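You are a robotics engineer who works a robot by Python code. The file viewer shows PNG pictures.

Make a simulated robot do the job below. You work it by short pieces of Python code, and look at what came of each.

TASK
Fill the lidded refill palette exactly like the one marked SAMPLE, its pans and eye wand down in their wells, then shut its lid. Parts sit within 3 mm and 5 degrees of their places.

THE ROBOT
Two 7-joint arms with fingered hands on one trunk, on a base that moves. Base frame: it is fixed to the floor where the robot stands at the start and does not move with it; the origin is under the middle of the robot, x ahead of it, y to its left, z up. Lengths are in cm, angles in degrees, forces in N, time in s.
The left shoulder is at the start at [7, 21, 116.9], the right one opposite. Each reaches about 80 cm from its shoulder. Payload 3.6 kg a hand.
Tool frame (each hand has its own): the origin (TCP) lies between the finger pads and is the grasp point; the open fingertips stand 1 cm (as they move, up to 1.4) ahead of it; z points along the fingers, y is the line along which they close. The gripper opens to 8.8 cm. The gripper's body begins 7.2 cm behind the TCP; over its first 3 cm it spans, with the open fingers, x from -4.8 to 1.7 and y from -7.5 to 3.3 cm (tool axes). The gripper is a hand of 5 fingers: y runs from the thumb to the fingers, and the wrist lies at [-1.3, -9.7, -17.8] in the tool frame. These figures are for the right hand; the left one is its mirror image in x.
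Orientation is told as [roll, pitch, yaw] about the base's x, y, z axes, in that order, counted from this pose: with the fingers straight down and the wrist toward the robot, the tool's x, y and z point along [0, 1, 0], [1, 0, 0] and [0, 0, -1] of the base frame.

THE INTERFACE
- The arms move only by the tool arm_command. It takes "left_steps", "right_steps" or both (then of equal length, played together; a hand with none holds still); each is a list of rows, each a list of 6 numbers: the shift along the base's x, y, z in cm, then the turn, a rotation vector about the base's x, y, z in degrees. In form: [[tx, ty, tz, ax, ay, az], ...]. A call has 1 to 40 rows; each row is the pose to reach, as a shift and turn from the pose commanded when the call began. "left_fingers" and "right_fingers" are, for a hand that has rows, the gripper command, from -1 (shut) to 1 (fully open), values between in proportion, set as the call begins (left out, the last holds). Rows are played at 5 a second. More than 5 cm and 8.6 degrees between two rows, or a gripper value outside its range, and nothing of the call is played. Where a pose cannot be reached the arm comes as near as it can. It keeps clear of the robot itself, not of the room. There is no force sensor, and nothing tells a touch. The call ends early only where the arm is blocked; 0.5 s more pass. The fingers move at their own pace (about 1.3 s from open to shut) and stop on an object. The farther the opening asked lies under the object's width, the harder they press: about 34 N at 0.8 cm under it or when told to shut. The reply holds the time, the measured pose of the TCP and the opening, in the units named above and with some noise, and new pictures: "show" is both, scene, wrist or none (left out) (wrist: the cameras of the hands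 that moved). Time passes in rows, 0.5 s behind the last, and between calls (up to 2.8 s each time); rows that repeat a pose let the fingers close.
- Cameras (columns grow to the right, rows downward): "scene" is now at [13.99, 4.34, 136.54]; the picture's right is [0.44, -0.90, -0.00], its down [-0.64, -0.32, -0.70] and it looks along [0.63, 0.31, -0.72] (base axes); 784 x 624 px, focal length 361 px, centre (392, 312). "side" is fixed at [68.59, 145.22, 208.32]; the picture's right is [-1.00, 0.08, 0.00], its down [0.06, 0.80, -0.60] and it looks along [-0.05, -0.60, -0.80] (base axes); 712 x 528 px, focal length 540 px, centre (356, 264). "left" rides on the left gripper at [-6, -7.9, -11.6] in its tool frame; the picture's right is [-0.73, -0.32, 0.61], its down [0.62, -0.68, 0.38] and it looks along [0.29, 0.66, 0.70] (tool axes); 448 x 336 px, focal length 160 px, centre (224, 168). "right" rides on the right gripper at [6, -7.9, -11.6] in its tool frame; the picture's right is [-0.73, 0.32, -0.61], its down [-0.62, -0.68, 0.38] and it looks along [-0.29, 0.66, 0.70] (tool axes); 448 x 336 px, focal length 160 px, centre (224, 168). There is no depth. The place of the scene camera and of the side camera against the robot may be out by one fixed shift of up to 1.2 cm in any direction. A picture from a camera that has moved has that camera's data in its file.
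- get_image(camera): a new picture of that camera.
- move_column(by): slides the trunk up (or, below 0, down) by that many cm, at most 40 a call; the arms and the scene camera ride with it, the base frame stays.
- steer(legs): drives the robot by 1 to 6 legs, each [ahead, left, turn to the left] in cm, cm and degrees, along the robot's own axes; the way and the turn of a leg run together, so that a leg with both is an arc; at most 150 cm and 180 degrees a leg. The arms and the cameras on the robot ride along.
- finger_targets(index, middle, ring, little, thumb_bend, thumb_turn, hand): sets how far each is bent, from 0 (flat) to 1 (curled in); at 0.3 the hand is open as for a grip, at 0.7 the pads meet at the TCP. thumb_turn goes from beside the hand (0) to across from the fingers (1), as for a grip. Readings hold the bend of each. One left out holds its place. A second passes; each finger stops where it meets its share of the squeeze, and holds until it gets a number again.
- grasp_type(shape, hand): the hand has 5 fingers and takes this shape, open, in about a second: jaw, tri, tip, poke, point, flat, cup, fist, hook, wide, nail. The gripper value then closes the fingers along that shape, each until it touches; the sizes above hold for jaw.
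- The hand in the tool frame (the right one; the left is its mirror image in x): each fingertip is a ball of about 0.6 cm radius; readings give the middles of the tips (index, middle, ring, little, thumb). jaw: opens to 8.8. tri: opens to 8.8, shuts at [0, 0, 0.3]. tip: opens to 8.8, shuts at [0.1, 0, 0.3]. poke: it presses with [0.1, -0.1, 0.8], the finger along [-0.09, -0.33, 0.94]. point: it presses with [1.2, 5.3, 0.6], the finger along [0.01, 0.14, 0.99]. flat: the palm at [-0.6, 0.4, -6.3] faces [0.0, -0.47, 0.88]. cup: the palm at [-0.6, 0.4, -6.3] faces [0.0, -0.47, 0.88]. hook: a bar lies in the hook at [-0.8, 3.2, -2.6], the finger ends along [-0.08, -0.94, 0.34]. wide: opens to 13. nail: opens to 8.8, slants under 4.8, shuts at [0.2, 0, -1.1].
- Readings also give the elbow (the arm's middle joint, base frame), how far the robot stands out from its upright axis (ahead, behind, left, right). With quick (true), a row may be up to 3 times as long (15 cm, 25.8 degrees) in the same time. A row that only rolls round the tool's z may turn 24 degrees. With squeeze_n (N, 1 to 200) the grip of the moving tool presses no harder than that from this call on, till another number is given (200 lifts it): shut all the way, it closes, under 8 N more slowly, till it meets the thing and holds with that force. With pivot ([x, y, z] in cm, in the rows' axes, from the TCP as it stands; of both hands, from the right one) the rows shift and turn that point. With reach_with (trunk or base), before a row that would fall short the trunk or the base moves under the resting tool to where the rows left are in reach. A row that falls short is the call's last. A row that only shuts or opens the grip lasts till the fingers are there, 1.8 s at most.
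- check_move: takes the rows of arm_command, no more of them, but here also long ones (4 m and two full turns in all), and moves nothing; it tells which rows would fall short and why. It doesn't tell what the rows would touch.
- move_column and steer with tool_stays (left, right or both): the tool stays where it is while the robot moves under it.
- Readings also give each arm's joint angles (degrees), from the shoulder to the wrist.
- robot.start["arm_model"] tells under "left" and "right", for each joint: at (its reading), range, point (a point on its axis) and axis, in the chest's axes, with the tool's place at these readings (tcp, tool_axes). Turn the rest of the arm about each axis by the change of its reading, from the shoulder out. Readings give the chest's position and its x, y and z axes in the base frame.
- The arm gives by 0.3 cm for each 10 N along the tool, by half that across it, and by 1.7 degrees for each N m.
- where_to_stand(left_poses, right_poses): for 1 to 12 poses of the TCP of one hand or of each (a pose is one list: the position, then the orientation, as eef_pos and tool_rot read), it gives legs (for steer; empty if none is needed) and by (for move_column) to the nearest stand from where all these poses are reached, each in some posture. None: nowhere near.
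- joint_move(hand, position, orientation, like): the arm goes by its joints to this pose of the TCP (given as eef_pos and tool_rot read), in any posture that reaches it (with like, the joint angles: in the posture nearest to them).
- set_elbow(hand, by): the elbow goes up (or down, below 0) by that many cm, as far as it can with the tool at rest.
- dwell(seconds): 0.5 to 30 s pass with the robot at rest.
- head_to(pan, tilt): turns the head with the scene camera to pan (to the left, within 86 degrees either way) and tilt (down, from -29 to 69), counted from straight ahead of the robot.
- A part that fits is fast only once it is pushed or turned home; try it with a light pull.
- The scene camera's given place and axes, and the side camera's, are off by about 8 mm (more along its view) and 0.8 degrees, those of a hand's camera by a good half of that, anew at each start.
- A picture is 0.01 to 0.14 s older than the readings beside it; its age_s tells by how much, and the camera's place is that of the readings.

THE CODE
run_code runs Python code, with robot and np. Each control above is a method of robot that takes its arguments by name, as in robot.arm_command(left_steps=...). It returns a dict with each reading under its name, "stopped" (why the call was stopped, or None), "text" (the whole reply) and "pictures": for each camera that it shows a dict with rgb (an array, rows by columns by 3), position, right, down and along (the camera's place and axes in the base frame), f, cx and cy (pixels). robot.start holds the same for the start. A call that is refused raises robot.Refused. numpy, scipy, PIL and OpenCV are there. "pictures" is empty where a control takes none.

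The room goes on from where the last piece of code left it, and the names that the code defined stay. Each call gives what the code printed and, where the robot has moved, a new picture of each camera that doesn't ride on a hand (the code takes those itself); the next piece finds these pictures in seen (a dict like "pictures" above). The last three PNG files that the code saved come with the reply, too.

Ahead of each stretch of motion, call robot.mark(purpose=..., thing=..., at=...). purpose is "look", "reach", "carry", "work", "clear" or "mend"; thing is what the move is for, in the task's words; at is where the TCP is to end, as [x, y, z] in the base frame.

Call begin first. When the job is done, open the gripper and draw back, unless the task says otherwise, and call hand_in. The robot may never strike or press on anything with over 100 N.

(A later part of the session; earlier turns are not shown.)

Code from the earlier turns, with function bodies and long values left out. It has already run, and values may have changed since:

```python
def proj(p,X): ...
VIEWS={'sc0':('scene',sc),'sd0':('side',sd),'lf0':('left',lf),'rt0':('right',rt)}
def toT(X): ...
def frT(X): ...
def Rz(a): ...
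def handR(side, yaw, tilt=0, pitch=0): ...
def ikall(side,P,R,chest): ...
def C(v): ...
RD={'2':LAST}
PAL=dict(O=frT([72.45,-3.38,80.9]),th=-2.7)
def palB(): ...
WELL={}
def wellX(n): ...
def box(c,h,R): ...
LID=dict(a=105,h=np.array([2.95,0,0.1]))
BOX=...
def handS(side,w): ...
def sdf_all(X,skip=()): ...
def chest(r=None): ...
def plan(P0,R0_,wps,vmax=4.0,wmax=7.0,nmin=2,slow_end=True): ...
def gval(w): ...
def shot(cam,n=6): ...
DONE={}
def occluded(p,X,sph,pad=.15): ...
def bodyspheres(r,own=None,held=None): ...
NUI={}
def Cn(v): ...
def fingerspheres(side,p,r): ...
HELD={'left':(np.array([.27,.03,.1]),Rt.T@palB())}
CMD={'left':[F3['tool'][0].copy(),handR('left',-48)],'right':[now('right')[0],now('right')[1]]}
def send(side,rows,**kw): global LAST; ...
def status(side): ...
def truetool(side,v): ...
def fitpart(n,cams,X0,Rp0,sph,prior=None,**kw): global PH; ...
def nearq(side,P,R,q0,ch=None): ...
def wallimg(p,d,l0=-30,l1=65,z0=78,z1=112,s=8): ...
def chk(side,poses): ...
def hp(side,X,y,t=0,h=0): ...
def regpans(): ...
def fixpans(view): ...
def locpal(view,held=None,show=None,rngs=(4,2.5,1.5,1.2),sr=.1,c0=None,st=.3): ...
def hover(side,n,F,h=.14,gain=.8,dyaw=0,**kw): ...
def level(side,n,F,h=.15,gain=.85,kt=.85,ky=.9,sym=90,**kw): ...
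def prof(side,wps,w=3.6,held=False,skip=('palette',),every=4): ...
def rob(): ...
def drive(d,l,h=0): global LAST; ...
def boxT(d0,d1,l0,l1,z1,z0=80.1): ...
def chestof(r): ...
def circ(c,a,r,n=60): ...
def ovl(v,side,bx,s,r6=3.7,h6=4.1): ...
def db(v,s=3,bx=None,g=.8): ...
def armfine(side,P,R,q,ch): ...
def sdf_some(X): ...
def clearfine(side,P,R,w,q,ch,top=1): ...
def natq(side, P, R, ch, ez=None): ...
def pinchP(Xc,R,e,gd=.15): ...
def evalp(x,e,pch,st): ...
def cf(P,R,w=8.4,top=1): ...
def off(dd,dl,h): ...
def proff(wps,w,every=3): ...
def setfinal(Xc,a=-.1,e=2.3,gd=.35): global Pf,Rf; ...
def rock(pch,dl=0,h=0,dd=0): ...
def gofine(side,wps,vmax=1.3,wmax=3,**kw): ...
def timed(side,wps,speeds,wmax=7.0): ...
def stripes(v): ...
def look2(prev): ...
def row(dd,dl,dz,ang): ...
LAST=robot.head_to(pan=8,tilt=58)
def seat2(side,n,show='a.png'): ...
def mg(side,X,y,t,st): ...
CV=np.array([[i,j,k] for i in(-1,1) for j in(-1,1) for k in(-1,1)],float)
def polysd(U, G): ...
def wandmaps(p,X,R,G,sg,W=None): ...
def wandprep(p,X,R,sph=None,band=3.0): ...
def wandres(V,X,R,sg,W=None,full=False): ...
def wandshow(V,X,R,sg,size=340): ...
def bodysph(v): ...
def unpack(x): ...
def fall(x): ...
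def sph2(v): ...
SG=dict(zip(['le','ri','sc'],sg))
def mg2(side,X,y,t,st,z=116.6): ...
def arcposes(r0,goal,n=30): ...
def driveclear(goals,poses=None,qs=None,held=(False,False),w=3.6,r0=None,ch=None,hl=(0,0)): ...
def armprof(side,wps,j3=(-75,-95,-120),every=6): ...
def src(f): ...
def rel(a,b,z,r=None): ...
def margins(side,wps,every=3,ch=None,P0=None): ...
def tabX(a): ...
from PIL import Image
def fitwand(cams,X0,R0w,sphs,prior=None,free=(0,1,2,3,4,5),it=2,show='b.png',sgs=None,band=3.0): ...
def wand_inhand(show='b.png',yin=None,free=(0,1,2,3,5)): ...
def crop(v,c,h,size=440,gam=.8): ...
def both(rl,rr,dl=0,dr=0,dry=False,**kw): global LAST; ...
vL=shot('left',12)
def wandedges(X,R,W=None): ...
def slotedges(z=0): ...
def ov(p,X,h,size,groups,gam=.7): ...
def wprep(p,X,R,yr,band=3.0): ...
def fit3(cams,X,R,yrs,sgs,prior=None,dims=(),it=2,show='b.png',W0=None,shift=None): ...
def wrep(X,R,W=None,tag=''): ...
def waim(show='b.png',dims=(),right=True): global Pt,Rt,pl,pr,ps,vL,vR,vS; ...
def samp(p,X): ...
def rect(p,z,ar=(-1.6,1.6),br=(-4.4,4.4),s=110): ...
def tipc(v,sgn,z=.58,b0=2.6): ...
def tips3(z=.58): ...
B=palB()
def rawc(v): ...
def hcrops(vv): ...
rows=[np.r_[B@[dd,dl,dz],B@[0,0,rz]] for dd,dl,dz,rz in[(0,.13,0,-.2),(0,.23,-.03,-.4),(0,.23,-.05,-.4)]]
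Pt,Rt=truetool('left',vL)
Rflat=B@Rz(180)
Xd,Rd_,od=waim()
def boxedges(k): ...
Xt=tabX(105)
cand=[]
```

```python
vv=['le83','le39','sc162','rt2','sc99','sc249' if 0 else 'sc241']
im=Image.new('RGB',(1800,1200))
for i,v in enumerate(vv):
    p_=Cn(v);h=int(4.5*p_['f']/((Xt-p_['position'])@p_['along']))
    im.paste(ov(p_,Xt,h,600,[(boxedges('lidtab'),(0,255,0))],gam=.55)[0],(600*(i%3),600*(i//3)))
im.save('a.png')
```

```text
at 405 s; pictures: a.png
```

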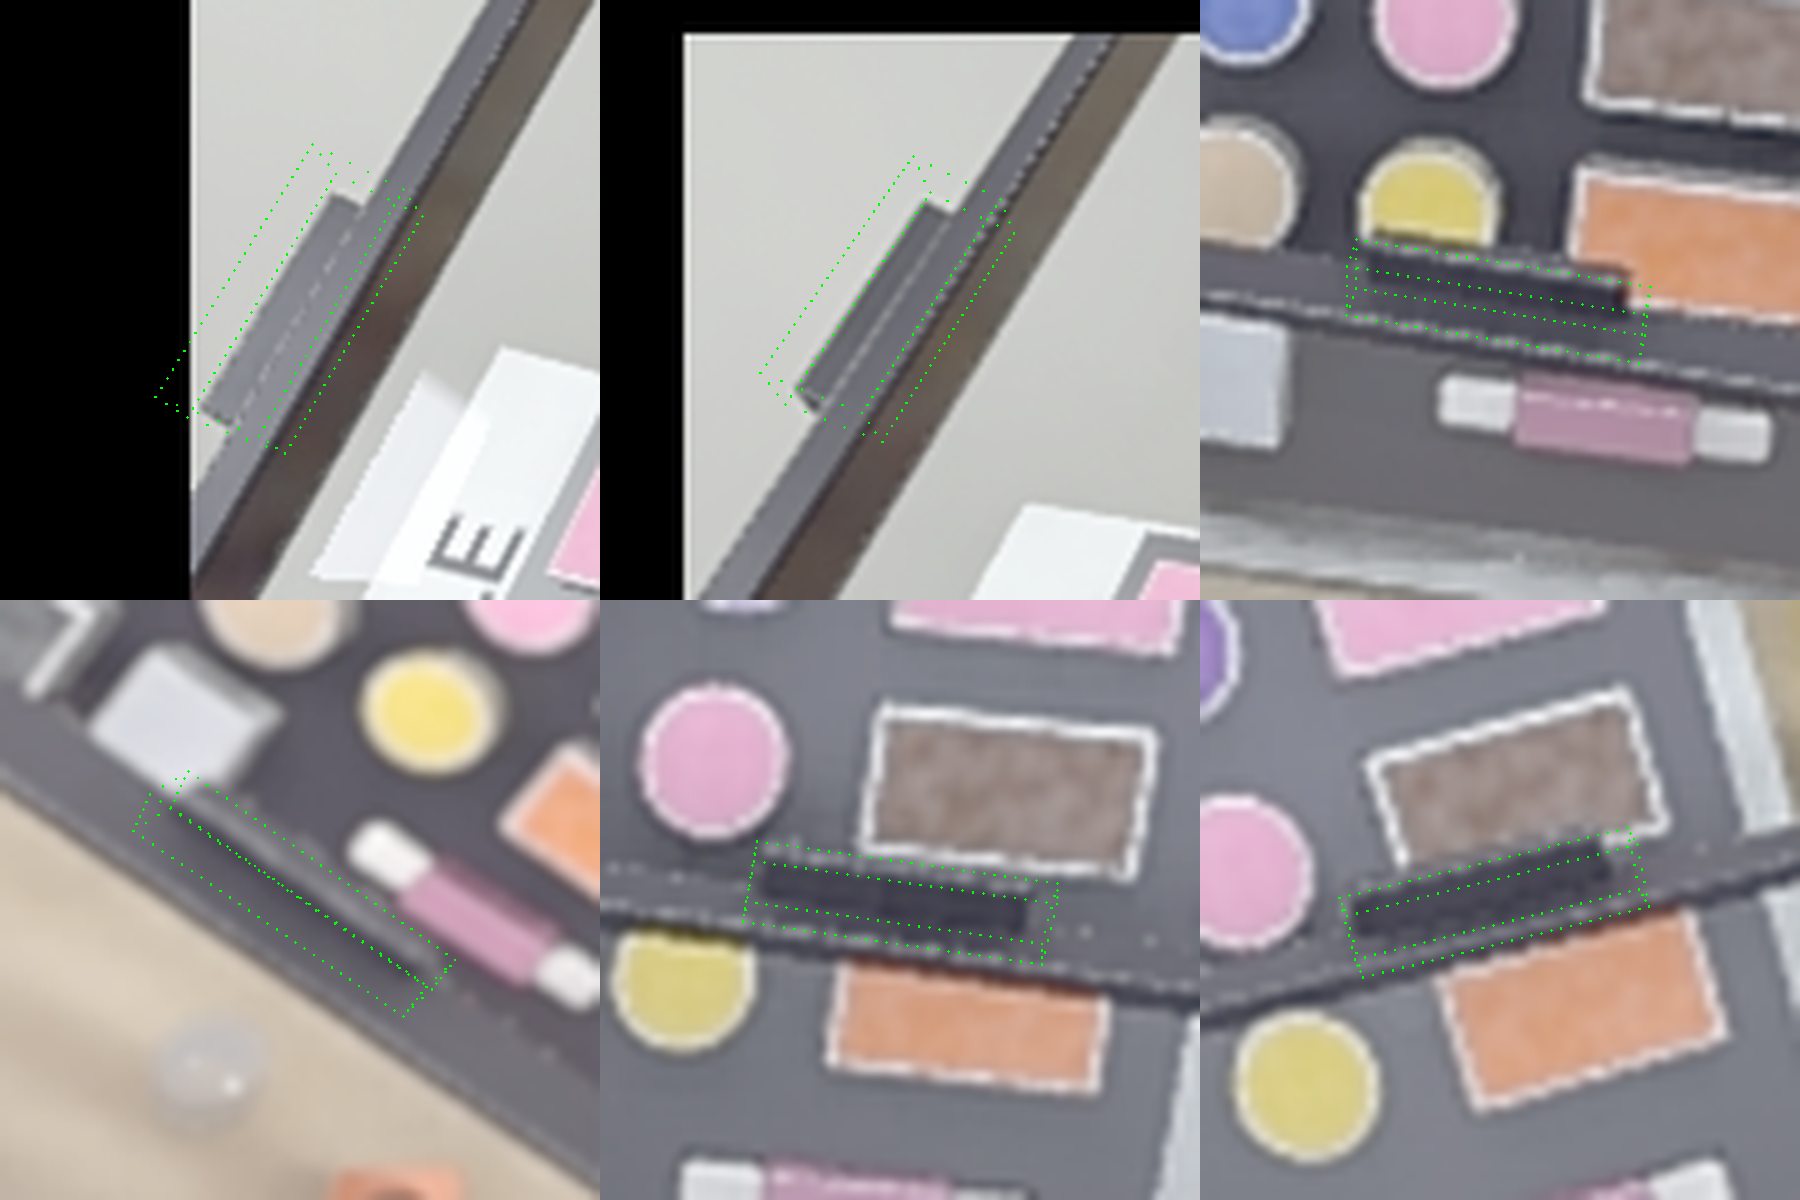

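```python
LG=dict(a=105,hx=2.95,hz=.1,u0=.15,u1=17.35,w0=0,w1=1.0,l0=2.3,l1=-21.1,tu=18.15,tw0=.7,tl=-9.4,th=2.0)
def lidF(a,G=None):
    G=G or LG;a=np.radians(a);e=np.array([-np.cos(a),0,np.sin(a)]);n=np.array([np.sin(a),0,np.cos(a)])
    return PAL['O']+B@[G['hx'],0,G['hz']],B@np.c_[e,[0,1,0],n]
def lidP(a,u,l,w,G=None):
    o,M=lidF(a,G);return o+M@[u,l,w]
def lidE(a=None,G=None):
    G=G or LG;a=G['a'] if a is None else a;o,M=lidF(a,G);E=[]
    for lo,hi in[((G['u0'],G['l1'],G['w0']),(G['u1'],G['l0'],G['w1'])),((G['u1'],G['tl']-G['th'],G['tw0']),(G['tu'],G['tl']+G['th'],G['w1']))]:
        lo,hi=np.array(lo),np.array(hi);V=o+((lo+hi)/2+CV*(hi-lo)/2)@M.T
        E+=[(V[i],V[j]) for i in range(8) for j in range(i) if np.abs(CV[i]-CV[j]).sum()==2]
    return E
def bestviews(X,n=8,mind=25):
    cand=[]
    for v,(cam,p_) in VIEWS.items():
        if v not in RD or cam=='side': continue
        p_=C(v);dz=(X-p_['position'])@p_['along']
        if dz<4: continue
        u_=proj(p_,X)
        if not((u_>20).all() and (u_<np.array(p_['rgb'].shape[1::-1])-20).all()): continue
        try: oc_=occluded(p_,X[None],bodyspheres(RD[v],cam)[:-1],.5)[0]
        except Exception as ex: oc_=False
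        d=(p_['position']-X);
        if not oc_: cand.append((p_['f']/np.linalg.norm(d)*(1.3 if cam=='scene' else 1),v,d/np.linalg.norm(d)))
    cand.sort(key=lambda t:-t[0]);out=[]
    for c_ in cand:
        if all(c_[2]@o_[2]<np.cos(np.radians(mind)) for o_ in out): out.append(c_)
    return [o_[1] for o_ in out[:n]]
def lidsheet(pts,n=4,size=400,hh=3.0):
    im=Image.new('RGB',(size*n,size*len(pts)))
    for j,X in enumerate(pts):
        vv=bestviews(X,n);print([(v,toT(C(v)['position']-X).round().astype(int).tolist()) for v in vv])
        for i,v in enumerate(vv):
            p_=Cn(v);h=int(hh*p_['f']/((X-p_['position'])@p_['along']))
            im.paste(ov(p_,X,h,size,[(lidE(),(0,255,0))],gam=.5)[0],(size*i,size*j))
    return im
lidsheet([lidP(105,17.3,2.3,.5),lidP(105,17.3,-21.1,.5),lidP(105,0.3,2.3,.5),lidP(105,0.3,-21.1,.5)]).save('a.png')
```

```text
[('sc162', [-21, -15, 35]), ('sc151', [-38, 1, 35]), ('ri101', [-22, -6, -3]), ('sc172', [-47, 40, 36])]
[('sc162', [-20, 8, 35]), ('ri84', [-6, -10, 20]), ('le72', [-21, 12, -3]), ('sc0', [-64, 27, 37])]
[('sc162', [-17, -15, 52]), ('le81', [-15, -6, 12]), ('le26', [-6, 15, 13]), ('ri175', [-23, 5, 8])]
[('ri88', [1, -8, 11]), ('sc162', [-16, 8, 52]), ('ri95', [-13, 10, 12]), ('ri265', [-23, -20, 27])]
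at 405 s; pictures: a.png
```

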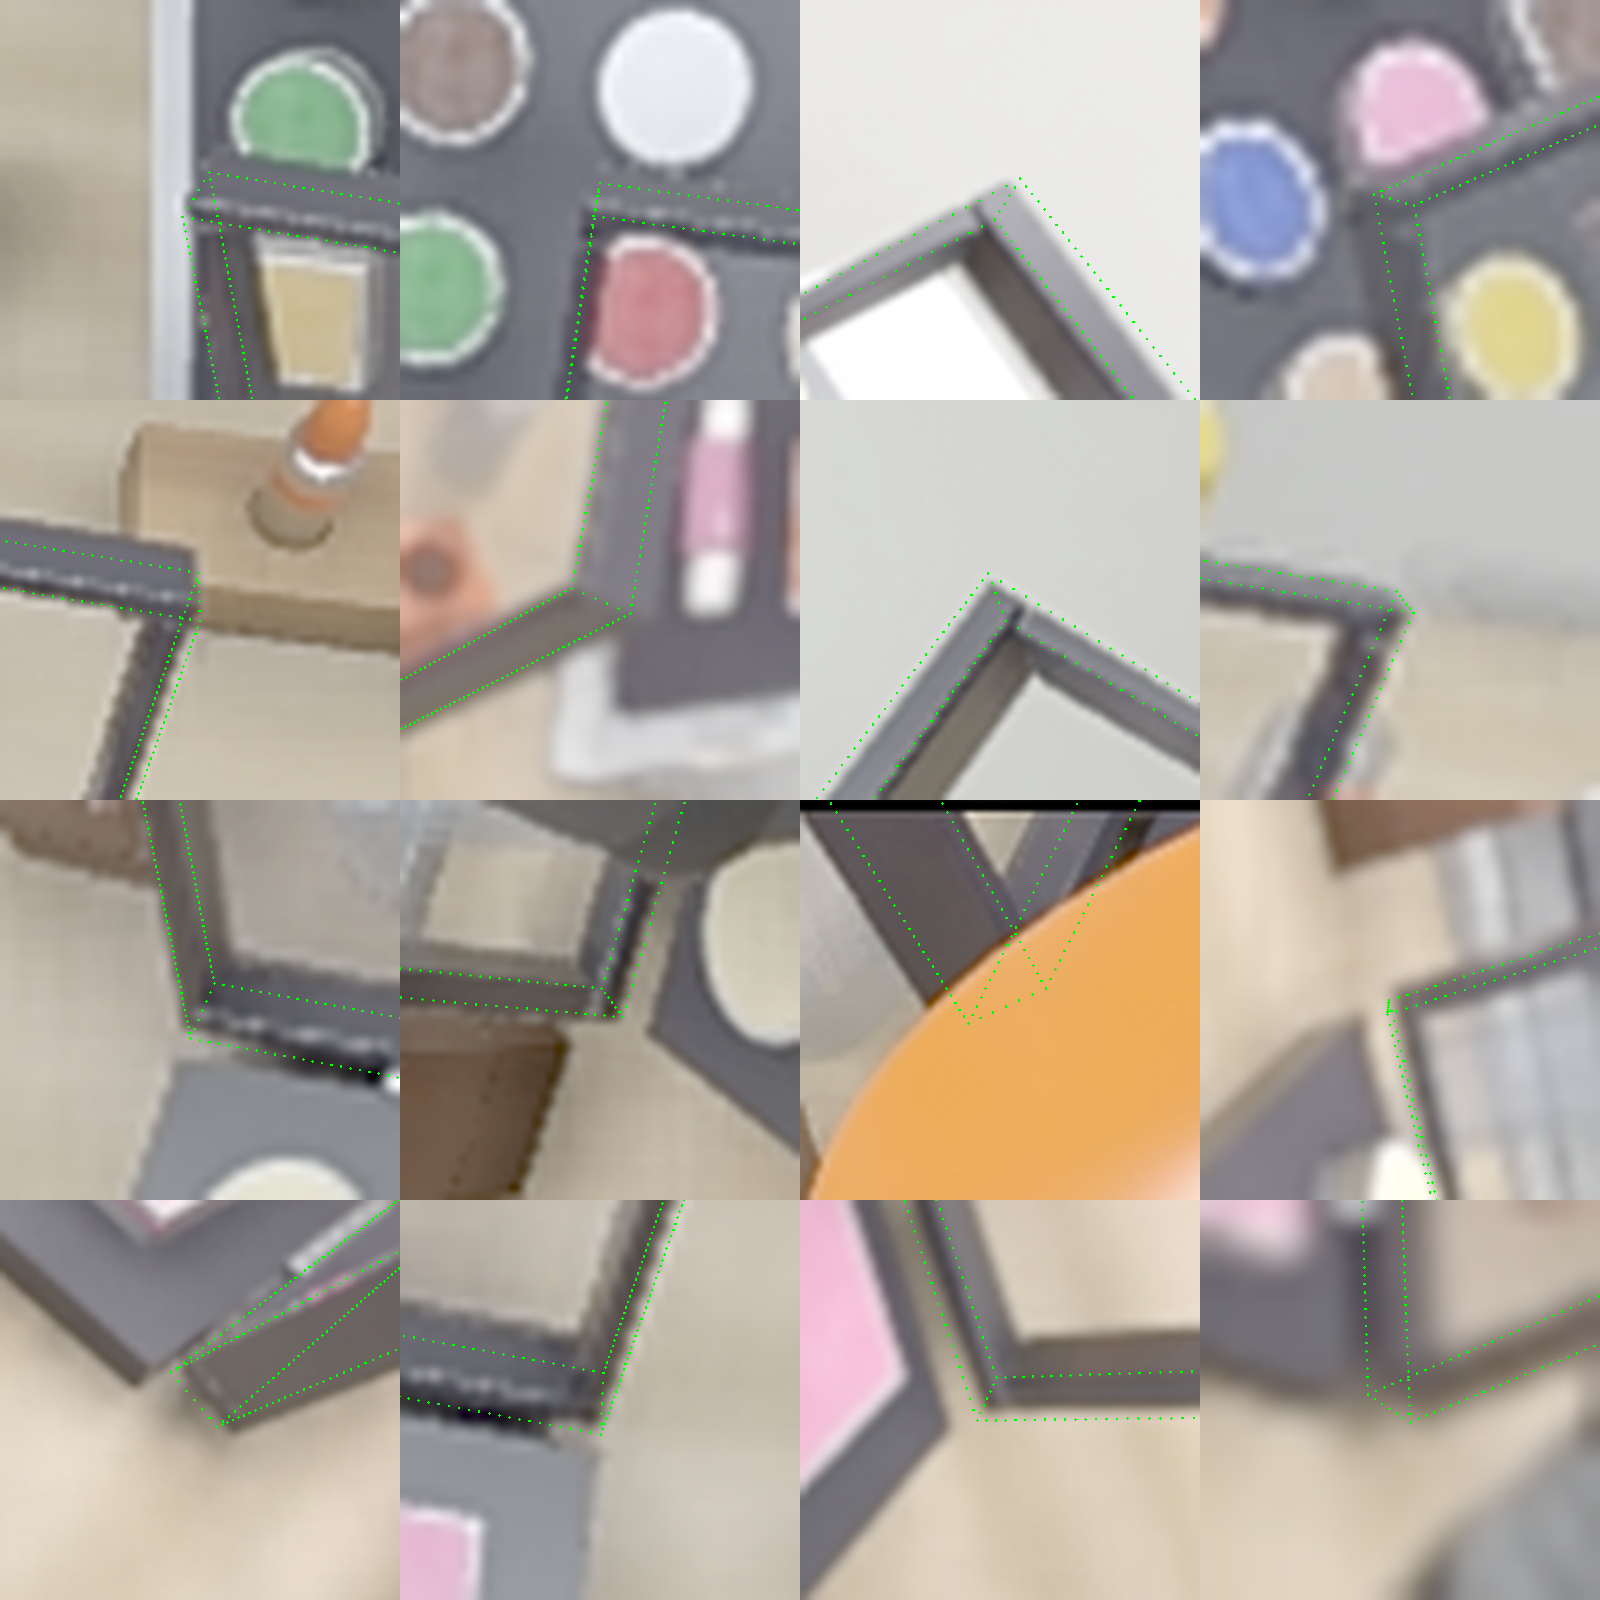

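```python
LG.update(u0=.25,u1=17.22,w0=.03,w1=1.33,l0=2.25,l1=-21.05,tu=18.0,tw0=1.0)
def setlid2(a):
    o,M=lidF(a);M=M.copy()
    if np.linalg.det(M)<0: Mb=M*[1,1,-1]
    else: Mb=M
    def bx(lo,hi): lo,hi=np.array(lo),np.array(hi);return (o+M@((lo+hi)/2),(hi-lo)/2,Mb)
    G=LG;t=.5
    BOX['lidglass']=bx((G['u0'],G['l1'],G['w1']-.25),(G['u1'],G['l0'],G['w1']))
    BOX['lidL']=bx((G['u0'],G['l0']-t,G['w0']),(G['u1'],G['l0'],G['w1']));BOX['lidR']=bx((G['u0'],G['l1'],G['w0']),(G['u1'],G['l1']+t,G['w1']))
    BOX['lidT']=bx((G['u1']-t,G['l1'],G['w0']),(G['u1'],G['l0'],G['w1']));BOX['lidB']=bx((G['u0'],G['l1'],G['w0']),(G['u0']+t,G['l0'],G['w1']))
    BOX['lidtab']=bx((G['u1'],G['tl']-G['th'],G['tw0']),(G['tu'],G['tl']+G['th'],G['w1']))
setlid2(105)
c_,h_,R_=BOX['palette'];print('palette box local',((c_-PAL['O'])@B).round(2),np.round(h_,2))
print(LAST['right_fingertips'],LAST['right_width'])
IT=np.array([0,2.2,.39])
def lidpose(a,phi,psi,u=16.2,l=-13.6,gap=0):
    R=handR('right',psi,0,phi);return lidP(a,u,l,LG['w1']+.62+gap)-R@IT,R
def parts_clear(side,P,R,w,keys=None):
    S,nm=handS(side,w);D=sdf_all(S[:,:3]@R.T+P,());nm=np.array(nm);out={}
    for part in('index','thumb','curled','palm','cam'):
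        k=nm==part;out[part]=min((round(float((d[k]-S[k,3]).min()),2),n[:8]) for n,d in D.items())
    return out
for psi in(0,15,30):
    for phi in(0,10,20):
        ms=[]
        for a in(105,80,55,30,0):
            P_,R_=lidpose(a,phi,psi);qs,m=ikall('right',P_,R_,chest());k=(qs[:,5]<0)&(np.abs(qs[:,2]+95)<25) if len(qs) else []
            ms.append(int(m[k].max()) if np.any(k) else -1)
        P_,R_=lidpose(105,phi,psi,gap=.7);print(psi,phi,ms,parts_clear('right',P_,R_,3.3))
```

```text
palette box local [-5.91 -9.31 -0.41] [ 8.6  11.8   0.45]
[[-0.02, 2.2, 0.39], [-0.8, -0.28, -3.92], [-2.1, -0.63, -4.75], [-3.09, -0.68, -5.19], [-0.09, -2.3, 0.2]] 3.13
0 0 [29, 29, 15, 6, 3] {'index': (0.59, 'lidT'), 'thumb': (1.27, 'lidT'), 'curled': (0.11, 'lidT'), 'palm': (4.41, 'lidtab'), 'cam': (12.19, 'lidT')}
0 10 [31, 24, 9, 2, 1] {'index': (0.35, 'lidT'), 'thumb': (1.47, 'lidT'), 'curled': (-0.32, 'lidT'), 'palm': (4.23, 'lidtab'), 'cam': (12.04, 'lidT')}
0 20 [28, 19, 6, -1, 6] {'index': (0.1, 'lidT'), 'thumb': (1.4, 'lidglass'), 'curled': (-0.54, 'lidT'), 'palm': (4.03, 'lidT'), 'cam': (11.98, 'lidT')}
15 0 [34, 32, 16, 7, 8] {'index': (0.56, 'lidT'), 'thumb': (1.06, 'lidT'), 'curled': (0.2, 'lidT'), 'palm': (4.42, 'lidtab'), 'cam': (12.12, 'lidT')}
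15 10 [39, 25, 11, 2, 6] {'index': (0.32, 'lidT'), 'thumb': (1.26, 'lidT'), 'curled': (-0.24, 'lidT'), 'palm': (4.39, 'lidtab'), 'cam': (11.87, 'lidT')}
15 20 [38, 21, 7, 1, 6] {'index': (0.08, 'lidT'), 'thumb': (1.21, 'lidglass'), 'curled': (-0.71, 'lidT'), 'palm': (4.01, 'lidT'), 'cam': (11.71, 'lidT')}
30 0 [36, 36, 20, 10, 10] {'index': (0.5, 'lidT'), 'thumb': (0.59, 'lidT'), 'curled': (0.3, 'lidT'), 'palm': (4.45, 'lidtab'), 'cam': (11.79, 'lidT')}
30 10 [42, 30, 15, 6, 9] {'index': (0.29, 'lidT'), 'thumb': (0.74, 'lidT'), 'curled': (-0.12, 'lidT'), 'palm': (4.44, 'lidT'), 'cam': (11.27, 'lidT')}
30 20 [44, 26, 12, 5, 10] {'index': (0.08, 'lidT'), 'thumb': (0.76, 'lidglass'), 'curled': (-0.58, 'lidT'), 'palm': (4.03, 'lidT'), 'cam': (10.8, 'lidT')}
at 405 s; pictures: none, as the robot has not moved
```

```python
def sched(a):
    return dict(phi=np.interp(a,[0,75,105],[0,0,-10]),psi=np.interp(a,[0,15,45,75,105],[50,48,31,26,22]),u=np.interp(a,[0,75,105],[16.0,16.2,16.45]))
for a in(105,95,85,75,60,45,30,15,5,0):
    setlid2(a);s_=sched(a);P_,R_=lidpose(a,**s_);qs,m=ikall('right',P_,R_,chest());k=(qs[:,5]<0)&(np.abs(qs[:,2]+95)<25)
    print(a,toT(P_).round(1),int(m[k].max()) if np.any(k) else -1,parts_clear('right',P_,R_,3.3))
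setlid2(105)
Pin,Rin=lidpose(105,gap=.65,**sched(105));eu=lidF(105)[1][:,0];Ppre=Pin+eu*3.2
print('in',parts_clear('right',Pin,Rin,3.3),toT(Ppre))
wr=[(frT([71,-30,102]),handR('right',42,0,-4)),(Ppre+frT([-1,-1.5,1.6]),Rin),(Ppre,Rin)]
prof('right',wr,3.3);armprof('right',wr);print(margins('right',wr))
Pc,Rc=CMD['left'];wl=[(Pc+[0,0,4.5],Rc),(frT([61.5,-11,93]),handR('left',-165)),(frT([66,1,97]),handR('left',-135)),(frT([72,14,97]),handR('left',-112))]
prof('left',wl,1.9);armprof('left',wl,every=4);print(margins('left',wl))
rr=plan(*CMD['right'],wr)[0];rl=plan(*CMD['left'],wl)[0]
both(rl,rr,dr=6,dry=True)
```

```text
105 [ 78.9 -18.2  97.3] 29 {'index': (0.04, 'lidT'), 'thumb': (1.46, 'lidT'), 'curled': (0.86, 'lidT'), 'palm': (4.72, 'lidtab'), 'cam': (12.97, 'lidT')}
95 [ 76.1 -18.1  97.9] 34 {'index': (0.07, 'lidglass'), 'thumb': (1.33, 'lidT'), 'curled': (0.89, 'lidT'), 'palm': (4.79, 'lidtab'), 'cam': (12.99, 'lidT')}
85 [ 73.3 -18.   98. ] 36 {'index': (0.05, 'lidglass'), 'thumb': (1.2, 'lidT'), 'curled': (0.87, 'lidT'), 'palm': (4.87, 'lidtab'), 'cam': (13.01, 'lidT')}
75 [ 70.5 -18.   97.7] 31 {'index': (0.04, 'lidglass'), 'thumb': (1.07, 'lidT'), 'curled': (0.86, 'lidT'), 'palm': (4.99, 'lidtab'), 'cam': (13.02, 'lidT')}
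60 [ 66.4 -17.8  96.5] 22 {'index': (0.02, 'lidglass'), 'thumb': (0.94, 'lidT'), 'curled': (1.06, 'lidT'), 'palm': (5.32, 'lidtab'), 'cam': (13.32, 'lidT')}
45 [ 62.8 -17.7  94.3] 15 {'index': (-0.01, 'lidglass'), 'thumb': (1.0, 'lidT'), 'curled': (1.34, 'lidT'), 'palm': (5.75, 'lidtab'), 'cam': (13.41, 'lidT')}
30 [ 60.1 -17.9  91.2] 13 {'index': (-0.02, 'lidglass'), 'thumb': (1.03, 'lidT'), 'curled': (1.71, 'lidT'), 'palm': (6.24, 'lidtab'), 'cam': (13.36, 'lidT')}
15 [ 58.3 -18.   87.5] 14 {'index': (-0.04, 'lidglass'), 'thumb': (0.86, 'lidT'), 'curled': (2.1, 'lidT'), 'palm': (6.57, 'lidT'), 'cam': (13.36, 'lidT')}
5 [ 57.5 -18.   84.8] 16 {'index': (-0.04, 'lidglass'), 'thumb': (0.89, 'lidT'), 'curled': (2.25, 'lidT'), 'palm': (6.78, 'lidT'), 'cam': (13.53, 'lidT')}
0 [ 57.3 -18.   83.5] 17 {'index': (-0.04, 'lidglass'), 'thumb': (0.92, 'lidT'), 'curled': (2.29, 'lidglass'), 'palm': (6.86, 'lidT'), 'cam': (13.62, 'lidT')}
in {'index': (0.69, 'lidT'), 'thumb': (0.81, 'lidT'), 'curled': (0.86, 'lidT'), 'palm': (4.71, 'lidtab'), 'cam': (12.62, 'lidT')} [ 80.37717339 -18.26718989 100.18777199]
12.4:tealbox/ind 11.4:tealbox/ind 11.0:tealbox/ind 10.9:tealbox/ind 10.7:lidR/cur 8.8:lidR/ind 6.8:lidR/ind 4.8:lidR/ind 3.5:lidR/ind 2.8:lidT/ind 2.7:lidT/ind 2.6:lidT/ind 2.2:lidT/ind
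arm 27.1:tray 28.1:greyjar 28.2:tealbox 26.5:lidR 24.9:lidR 22.9:lidR 21.1:lidR 19.9:lidR 18.6:lidR 18.2:lidR
[14, 16, 17, 19, 20, 21, 21, 19, 20, 19, 19, 19, 18, 17, 16, 15, 15, 15]
0.3:w_wand/thu 2.7:w_wand/thu 5.5:w_wand/ind 7.9:w_yello/thu 9.9:w_tan/thu 10.7:lidT/fla 10.7:lidT/fla 10.6:jar/thu 9.9:jar/thu 8.9:mascara/thu 7.4:mascara/thu 7.2:mascara/thu 7.2:mascara/ind
arm 3.4:lidT 4.5:lidT 5.9:lidT 7.5:lidT 9.1:lidT 9.8:lidT 10.5:lidL 11.4:lidL 13.1:lidL 15.3:lidL 17.8:lidL 19.2:march 17.9:march 17.6:march
[10, 8, 9, 10, 11, 11, 12, 13, 14, 13, 11, 10, 9, 10, 11, 13, 11, 13]
16 rows; hands apart [17, 17, 18, 20, 22, 25, 27, 27, 27, 28, 29, 30, 30, 28, 25, 24] every row is in reach
left fingertips at the last pose, as now bent (base frame): [[67.5, 26.3, 96.7], [68.5, 28.0, 101.2], [69.9, 28.0, 101.9], [70.9, 27.9, 102.5], [67.9, 29.2, 96.9]]
right fingertips at the last pose, as now bent (base frame): [[84.2, -1.0, 99.4], [83.2, -2.6, 104.2], [83.8, -3.8
at 405 s; pictures: scene, side
```

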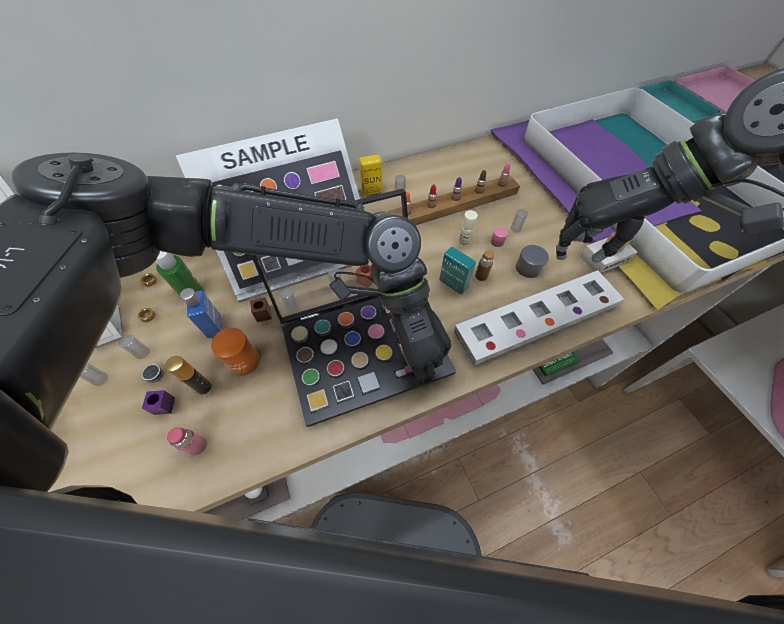

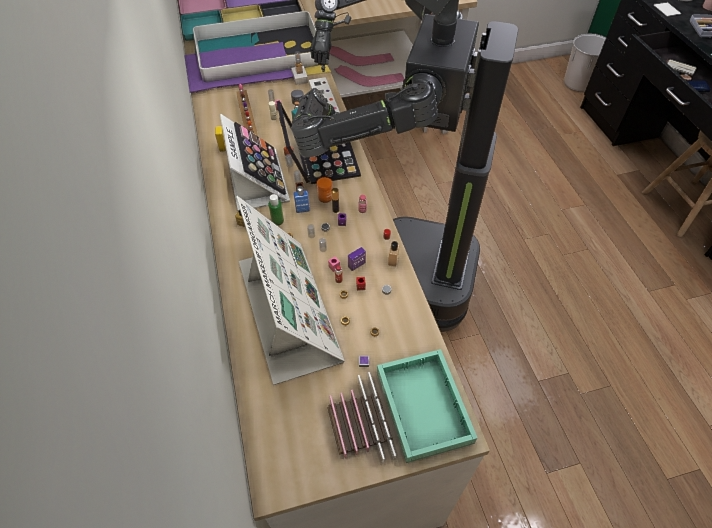

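```python
robot.mark(purpose='reach',thing='palette lid (left hand draws back meanwhile)',at=Pin.round(1).tolist())
both(rl,rr,dr=6)
vS=shot('scene',20);ps,cs,ne,e=locpal(vS,None,rngs=(2.5,1.5,1.2));NUI[vS]=cs;print(vS,cs.round(2),ne,e)
vR=shot('right',12);vL=shot('left',12)
for v in(vR,vL):
    try: p_,c,ne,e=locpal(v,None);NUI[v]=c;print(v,c.round(2),ne,e)
    except Exception as ex: print(v,'no loc',ex)
im=Image.new('RGB',(1600,800));im.paste(ov(ps,PAL['O']+B@[-6,-9.4,0],92,800,[],gam=.8)[0],(0,0))
u_=np.array([283,215]);im.paste(crop(vS,u_,92,800),(800,0));im.save('a.png')
im=Image.new('RGB',(1792,672))
for i,v in enumerate((vR,vL)): im.paste(Image.fromarray(np.clip(VIEWS[v][1]['rgb'],0,255).astype(np.uint8)).resize((896,672),Image.BICUBIC),(896*i,0))
im.save('b.png')
```

```text
16 rows; hands apart [17, 17, 18, 20, 22, 25, 27, 27, 27, 28, 29, 30, 30, 28, 25, 24] every row is in reach
left fingertips at the last pose, as now bent (base frame): [[67.5, 26.3, 96.7], [68.5, 28.0, 101.2], [69.9, 28.0, 101.9], [70.9, 27.9, 102.5], [67.9, 29.2, 96.9]]
right fingertips at the last pose, as now bent (base frame): [[84.2, -1.0, 99.4], [83.2, -2.6, 104.2], [83.8, -3.8
left T [72.02 13.83 97.21] err [ 0.02 -0.16  0.21 -0.05 -0.21  0.18] w 1.84 q [96, 108, -98, 128, 120, -72, -66] elb [ 56.  43. 116.] tips [-0.07, 1.41, 0.37] [-0.09, -1.51, 0.17] t 409.2
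right T [ 80.66 -18.21 100.11] err [ 0.29  0.05 -0.07 -0.1  -0.14  0.19] w 3.13 q [106, 4, -108, 76, 102, -52, 18] elb [ 50. -37. 124.] tips [-0.02, 2.2, 0.39] [-0.09, -2.3, 0.2] t 409.2
sc272 [-0.18 -0.03 -0.02  0.03 -0.02  0.01] 20224 0.05852024678962095
ri273 [-0.1   0.02  0.08 -0.    0.01 -0.12] 17065 0.05337383297779495
le274 [-0.21  0.07 -0.05  0.04 -0.03 -0.07] 2175 0.05470027387833231
at 409 s; pictures: scene, side, a.png, b.png
```

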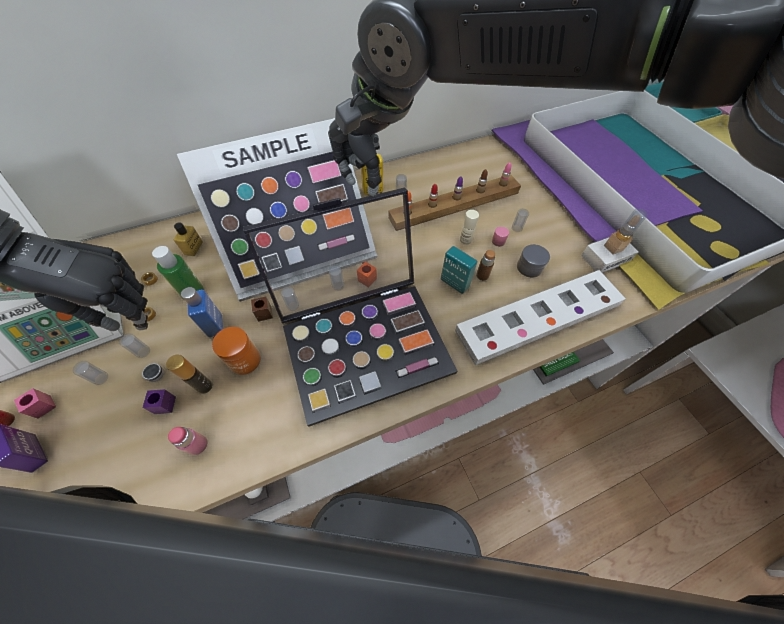

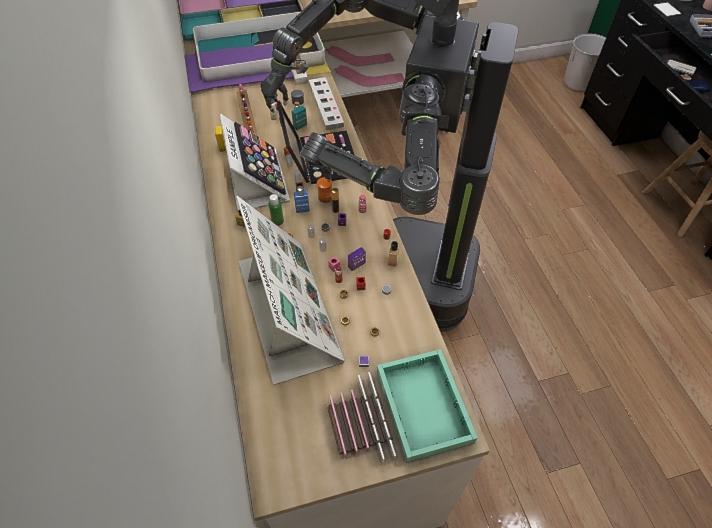

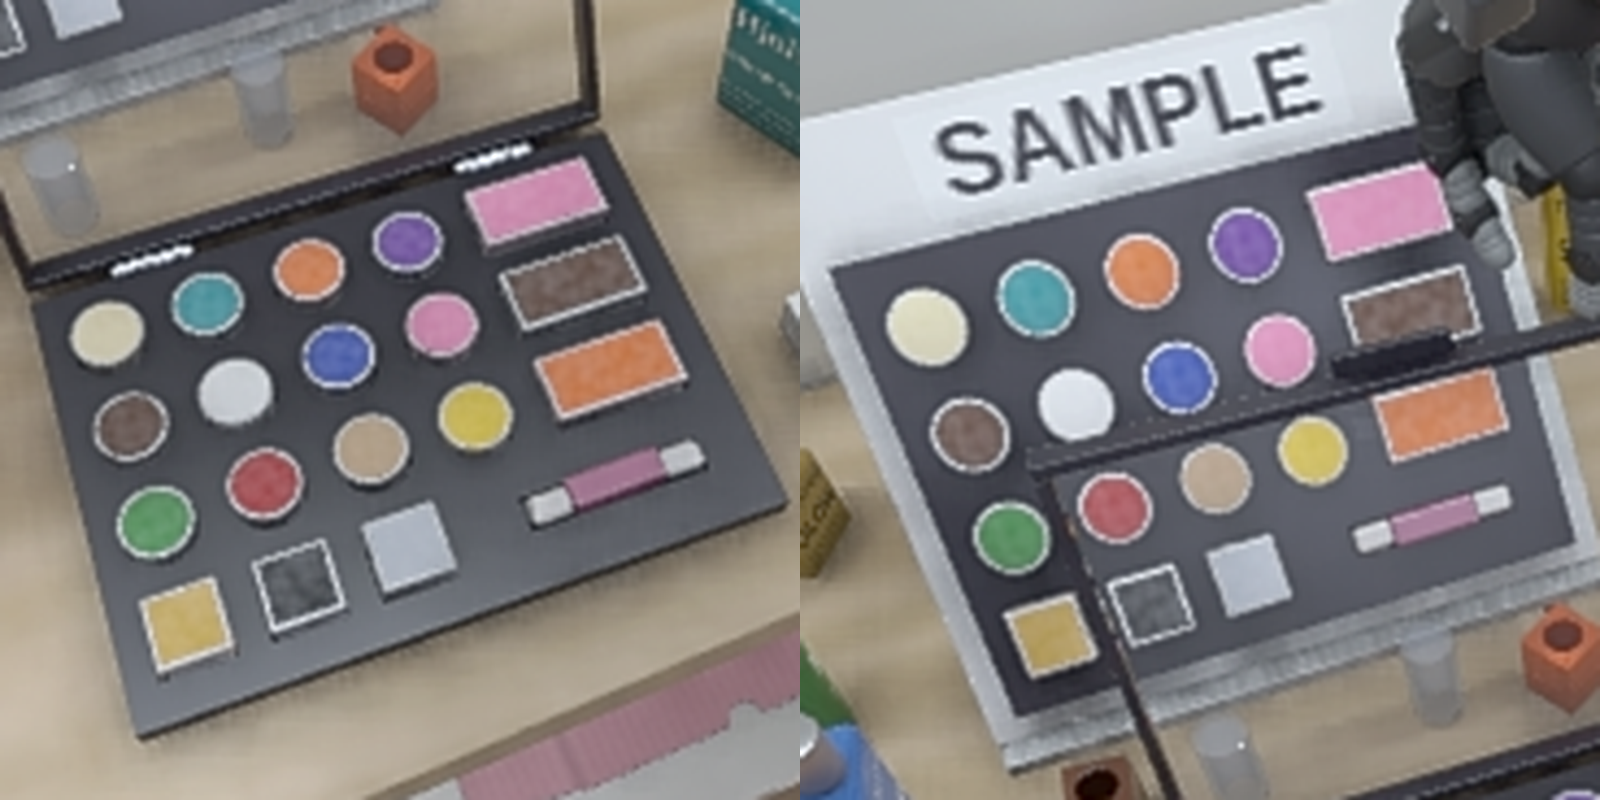

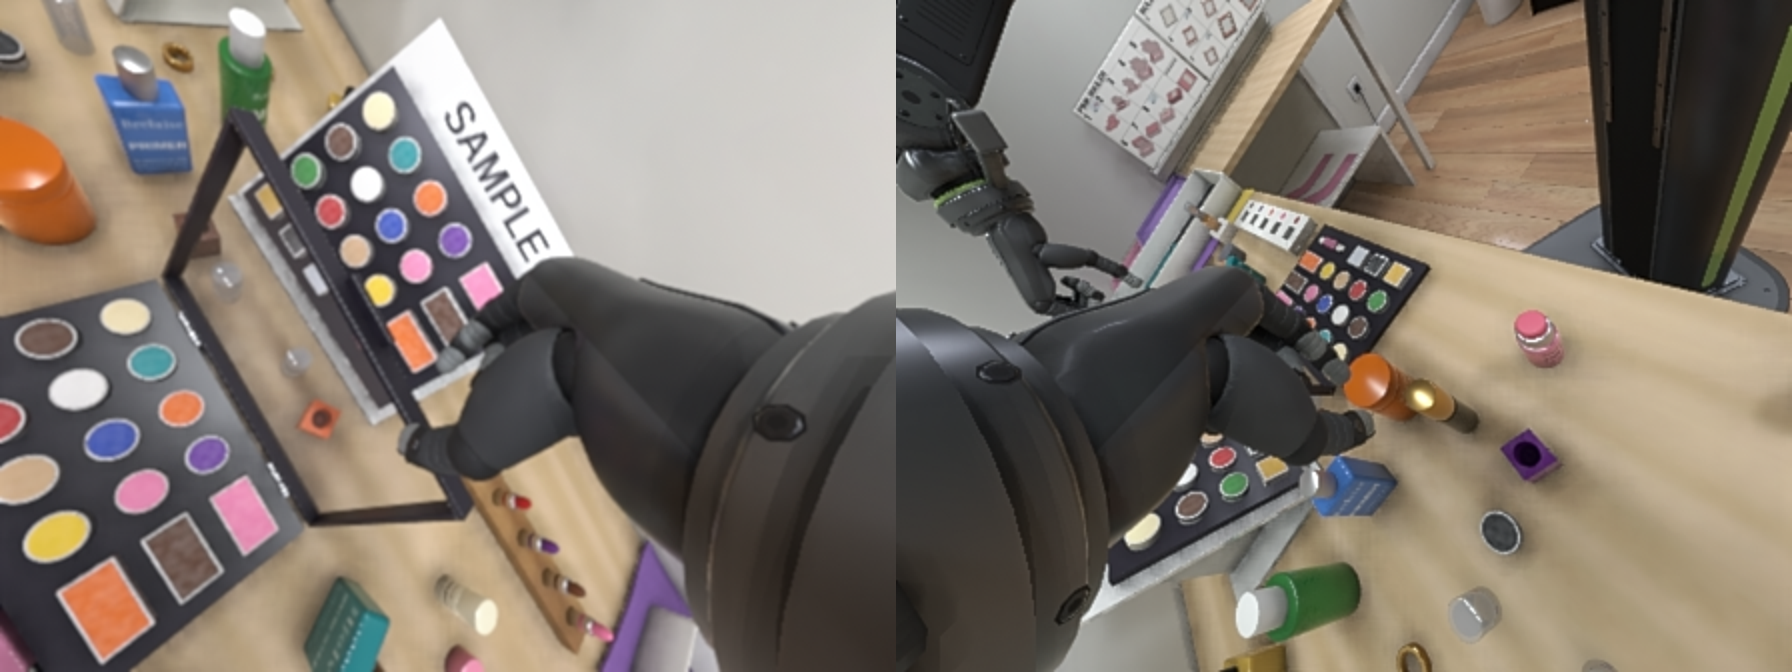

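```python
pr,pl=Cn(vR),Cn(vL)
sph=np.vstack([bodyspheres(LAST,'scene')[:-1],fingerspheres('left',pl,LAST),fingerspheres('right',pr,LAST)])
for k in WELL:
    if k=='wand': continue
    X=wellX(k)+[0,0,.82];cams=[ps]
    for p_ in(pr,pl):
        u_=proj(p_,X)
        if (u_>8).all() and (u_<[440,328]).all(): cams.append(p_)
    try:
        F=fitpart(k,cams,X,B,np.vstack([fingerspheres('left',pl,LAST),fingerspheres('right',pr,LAST)]),show=None,bottom=False,tiltsd=5);Rl=B.T@F['R']
        print(f'{k:8s}',((F['X']-wellX(k))@B).round(2),'tilt',round(float(np.degrees(np.arccos(Rl[2,2]))),1),'yaw',round(float(np.degrees(np.arctan2(Rl[1,0],Rl[0,0]))),1),F['n'],round(F['rms'],2))
    except Exception as ex: print(k,'fail',ex)
X,R,W,e=fit3([ps,pl],wellX('wand')+[0,0,.22],Rflat,[(-4.2,4.2)]*2,[SG['sc'],SG['le']],show='b.png');wrep(X,R,W,round(e,2))
vL_,vS_,vR_=vL,vS,vR
for s in(1,-1): tipc(vS,s,.42)
im=Image.new('RGB',(1600,800));im.paste(ov(pr,lidP(105,17,-13.6,.7),70,800,[(lidE(),(0,255,0))],gam=.6)[0],(0,0));im.paste(ov(ps,lidP(105,17,-13.6,.7),50,800,[(lidE(),(0,255,0))],gam=.6)[0],(800,0));im.save('a.png')
```

```text
cream    [ 0.04 -0.06  0.85] tilt 2.4 yaw 0.0 [60, 53, 32] 0.13
teal     [-0.04  0.06  0.85] tilt 0.8 yaw 0.0 [60, 60, 31] 0.09
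orange   [ 0.07 -0.03  0.85] tilt 2.8 yaw 0.0 [60, 60, 31] 0.09
purple   [-0.04 -0.02  0.85] tilt 1.1 yaw -0.0 [60, 60, 14] 0.07
brown    [-0.07  0.01  0.83] tilt 1.4 yaw 0.0 [60, 60, 55] 0.09
white    [-0.04  0.05  0.91] tilt 0.6 yaw 0.0 [60, 60, 60] 0.08
blue     [0.06 0.03 0.86] tilt 1.4 yaw 0.0 [60, 60, 54] 0.07
pink     [-0.02 -0.05  0.82] tilt 1.5 yaw 0.0 [60, 60, 60] 0.08
green    [-0.02  0.04  0.83] tilt 1.8 yaw 0.0 [60, 60] 0.08
red      [0.07 0.03 0.81] tilt 4.2 yaw 0.0 [60, 60] 0.07
tan      [0.04 0.05 0.83] tilt 2.6 yaw 0.0 [60, 49, 60] 0.09
yellow   [-0.07  0.06  0.85] tilt 2.3 yaw 0.0 [60, 60, 60] 0.06
gold     [ 0.04 -0.05  0.82] tilt 2.7 yaw 0.3 [44, 44] 0.14
charsq   [ 0.02 -0.04  0.84] tilt 1.3 yaw -0.7 [44, 44] 0.1
silver   [ 0.03 -0.05  0.86] tilt 1.5 yaw -0.5 [44, 44] 0.11
rpink    [ 0.03 -0.05  0.81] tilt 1.7 yaw -0.1 [66, 66, 20] 0.1
rbrown   [ 0.02 -0.01  0.86] tilt 2.0 yaw 0.5 [66, 66, 64] 0.1
rorange  [0.04 0.07 0.85] tilt 2.8 yaw -0.3 [66, 66, 59] 0.09
1.11 bottom-slot [-0.02  0.04 -0.17] yaw 2.1 left end up 3.1 roll -3.0 {'a': 1.88, 'b': 0.6, 'c': 0.49, 'L': 3.38, 'tb': 0.48, 'tc': 0.2}
sc272 centroid -0.112 2.493 width 0.93 len 1.36 slopes [-0.37  0.18]
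sc272 centroid -0.044 -2.56 width 0.93 len 1.41 slopes [-0.38  0.28]
at 409 s; pictures: b.png, a.png
```

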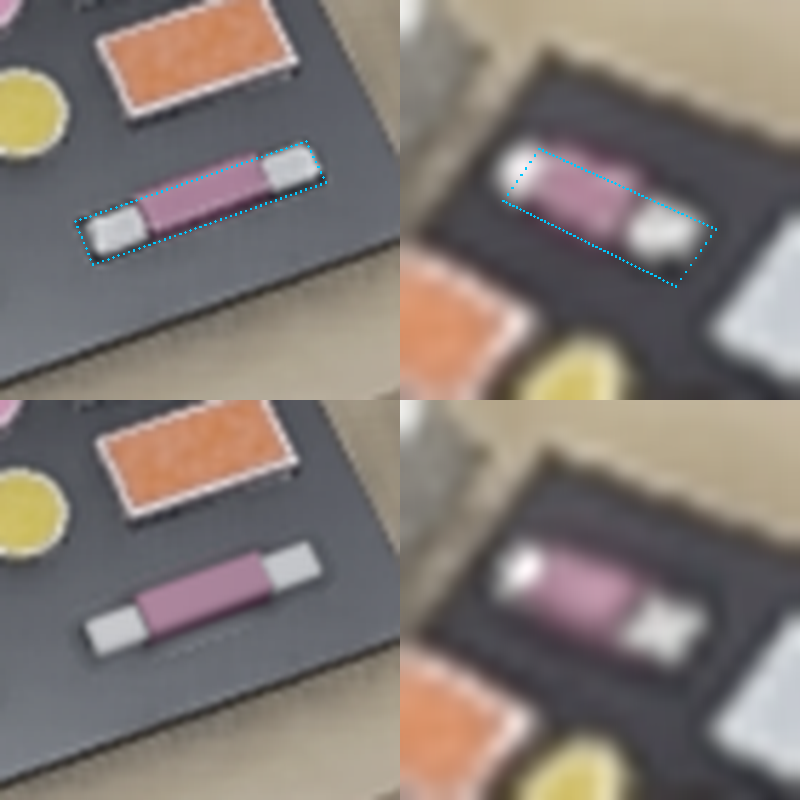

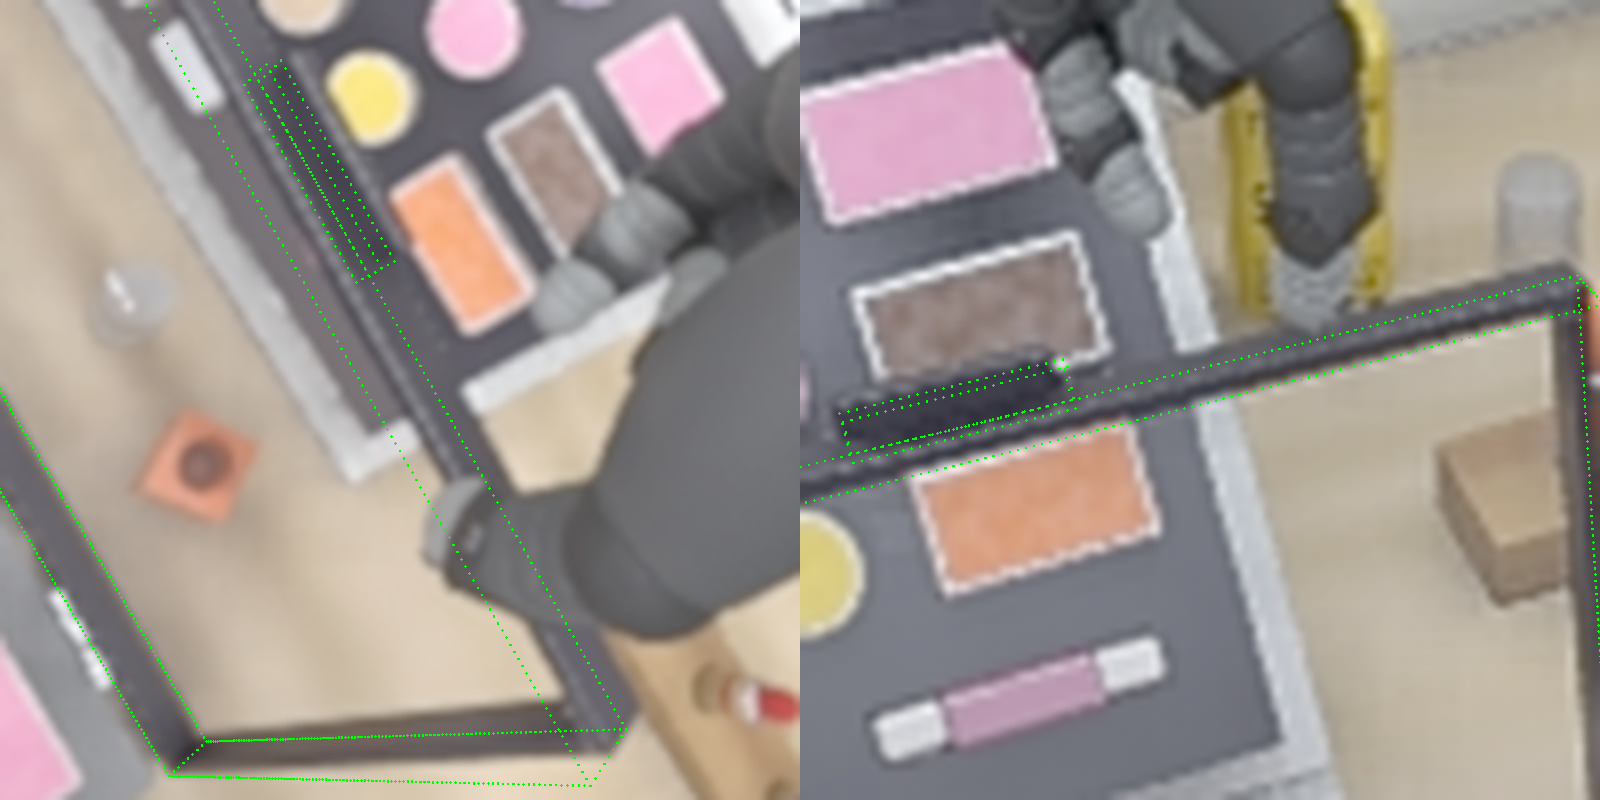

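```python
vL2=shot('left',30);p_,c,ne,e=locpal(vL2,None);NUI[vL2]=c;print(c.round(2),ne,e)
vS2=shot('scene',30);p_,c,ne,e=locpal(vS2,None,rngs=(2.5,1.5,1.2));NUI[vS2]=c;print(c.round(2),ne,e)
vR2=shot('right',20);p_,c,ne,e=locpal(vR2,None);NUI[vR2]=c;print(c.round(2),ne,e)
ims=[rect(Cn(vS2),.42),rect(Cn('sc270'),.42),rect(Cn(vL2),.42),rect(Cn(vR2),.42),rect(Cn('ri271'),.42),rect(Cn('le269'),.42)]
w_,h_=ims[0].size;im=Image.new('RGB',(2*w_,3*h_))
for i,m in enumerate(ims): im.paste(m,((i%2)*w_,(i//2)*h_))
im.save('a.png')
for v in(vS2,vL2): 
    for s in(1,-1): tipc(v,s,.42)
```

```text
[-0.21  0.07 -0.05  0.04 -0.04 -0.09] 3175 0.05565971735970691
[-0.18 -0.03 -0.02  0.03 -0.02  0.01] 20224 0.0571294614990531
[-0.1   0.02  0.08 -0.    0.01 -0.12] 17065 0.05270295279284379
sc276 centroid -0.112 2.493 width 0.93 len 1.36 slopes [-0.37  0.18]
sc276 centroid -0.044 -2.561 width 0.93 len 1.41 slopes [-0.38  0.28]
le275 centroid -0.11 2.517 width 0.92 len 1.7 slopes [0.26 1.45]
le275 centroid -0.037 -2.634 width 1.0 len 1.62 slopes [0.26 1.63]
at 409 s; pictures: a.png
```

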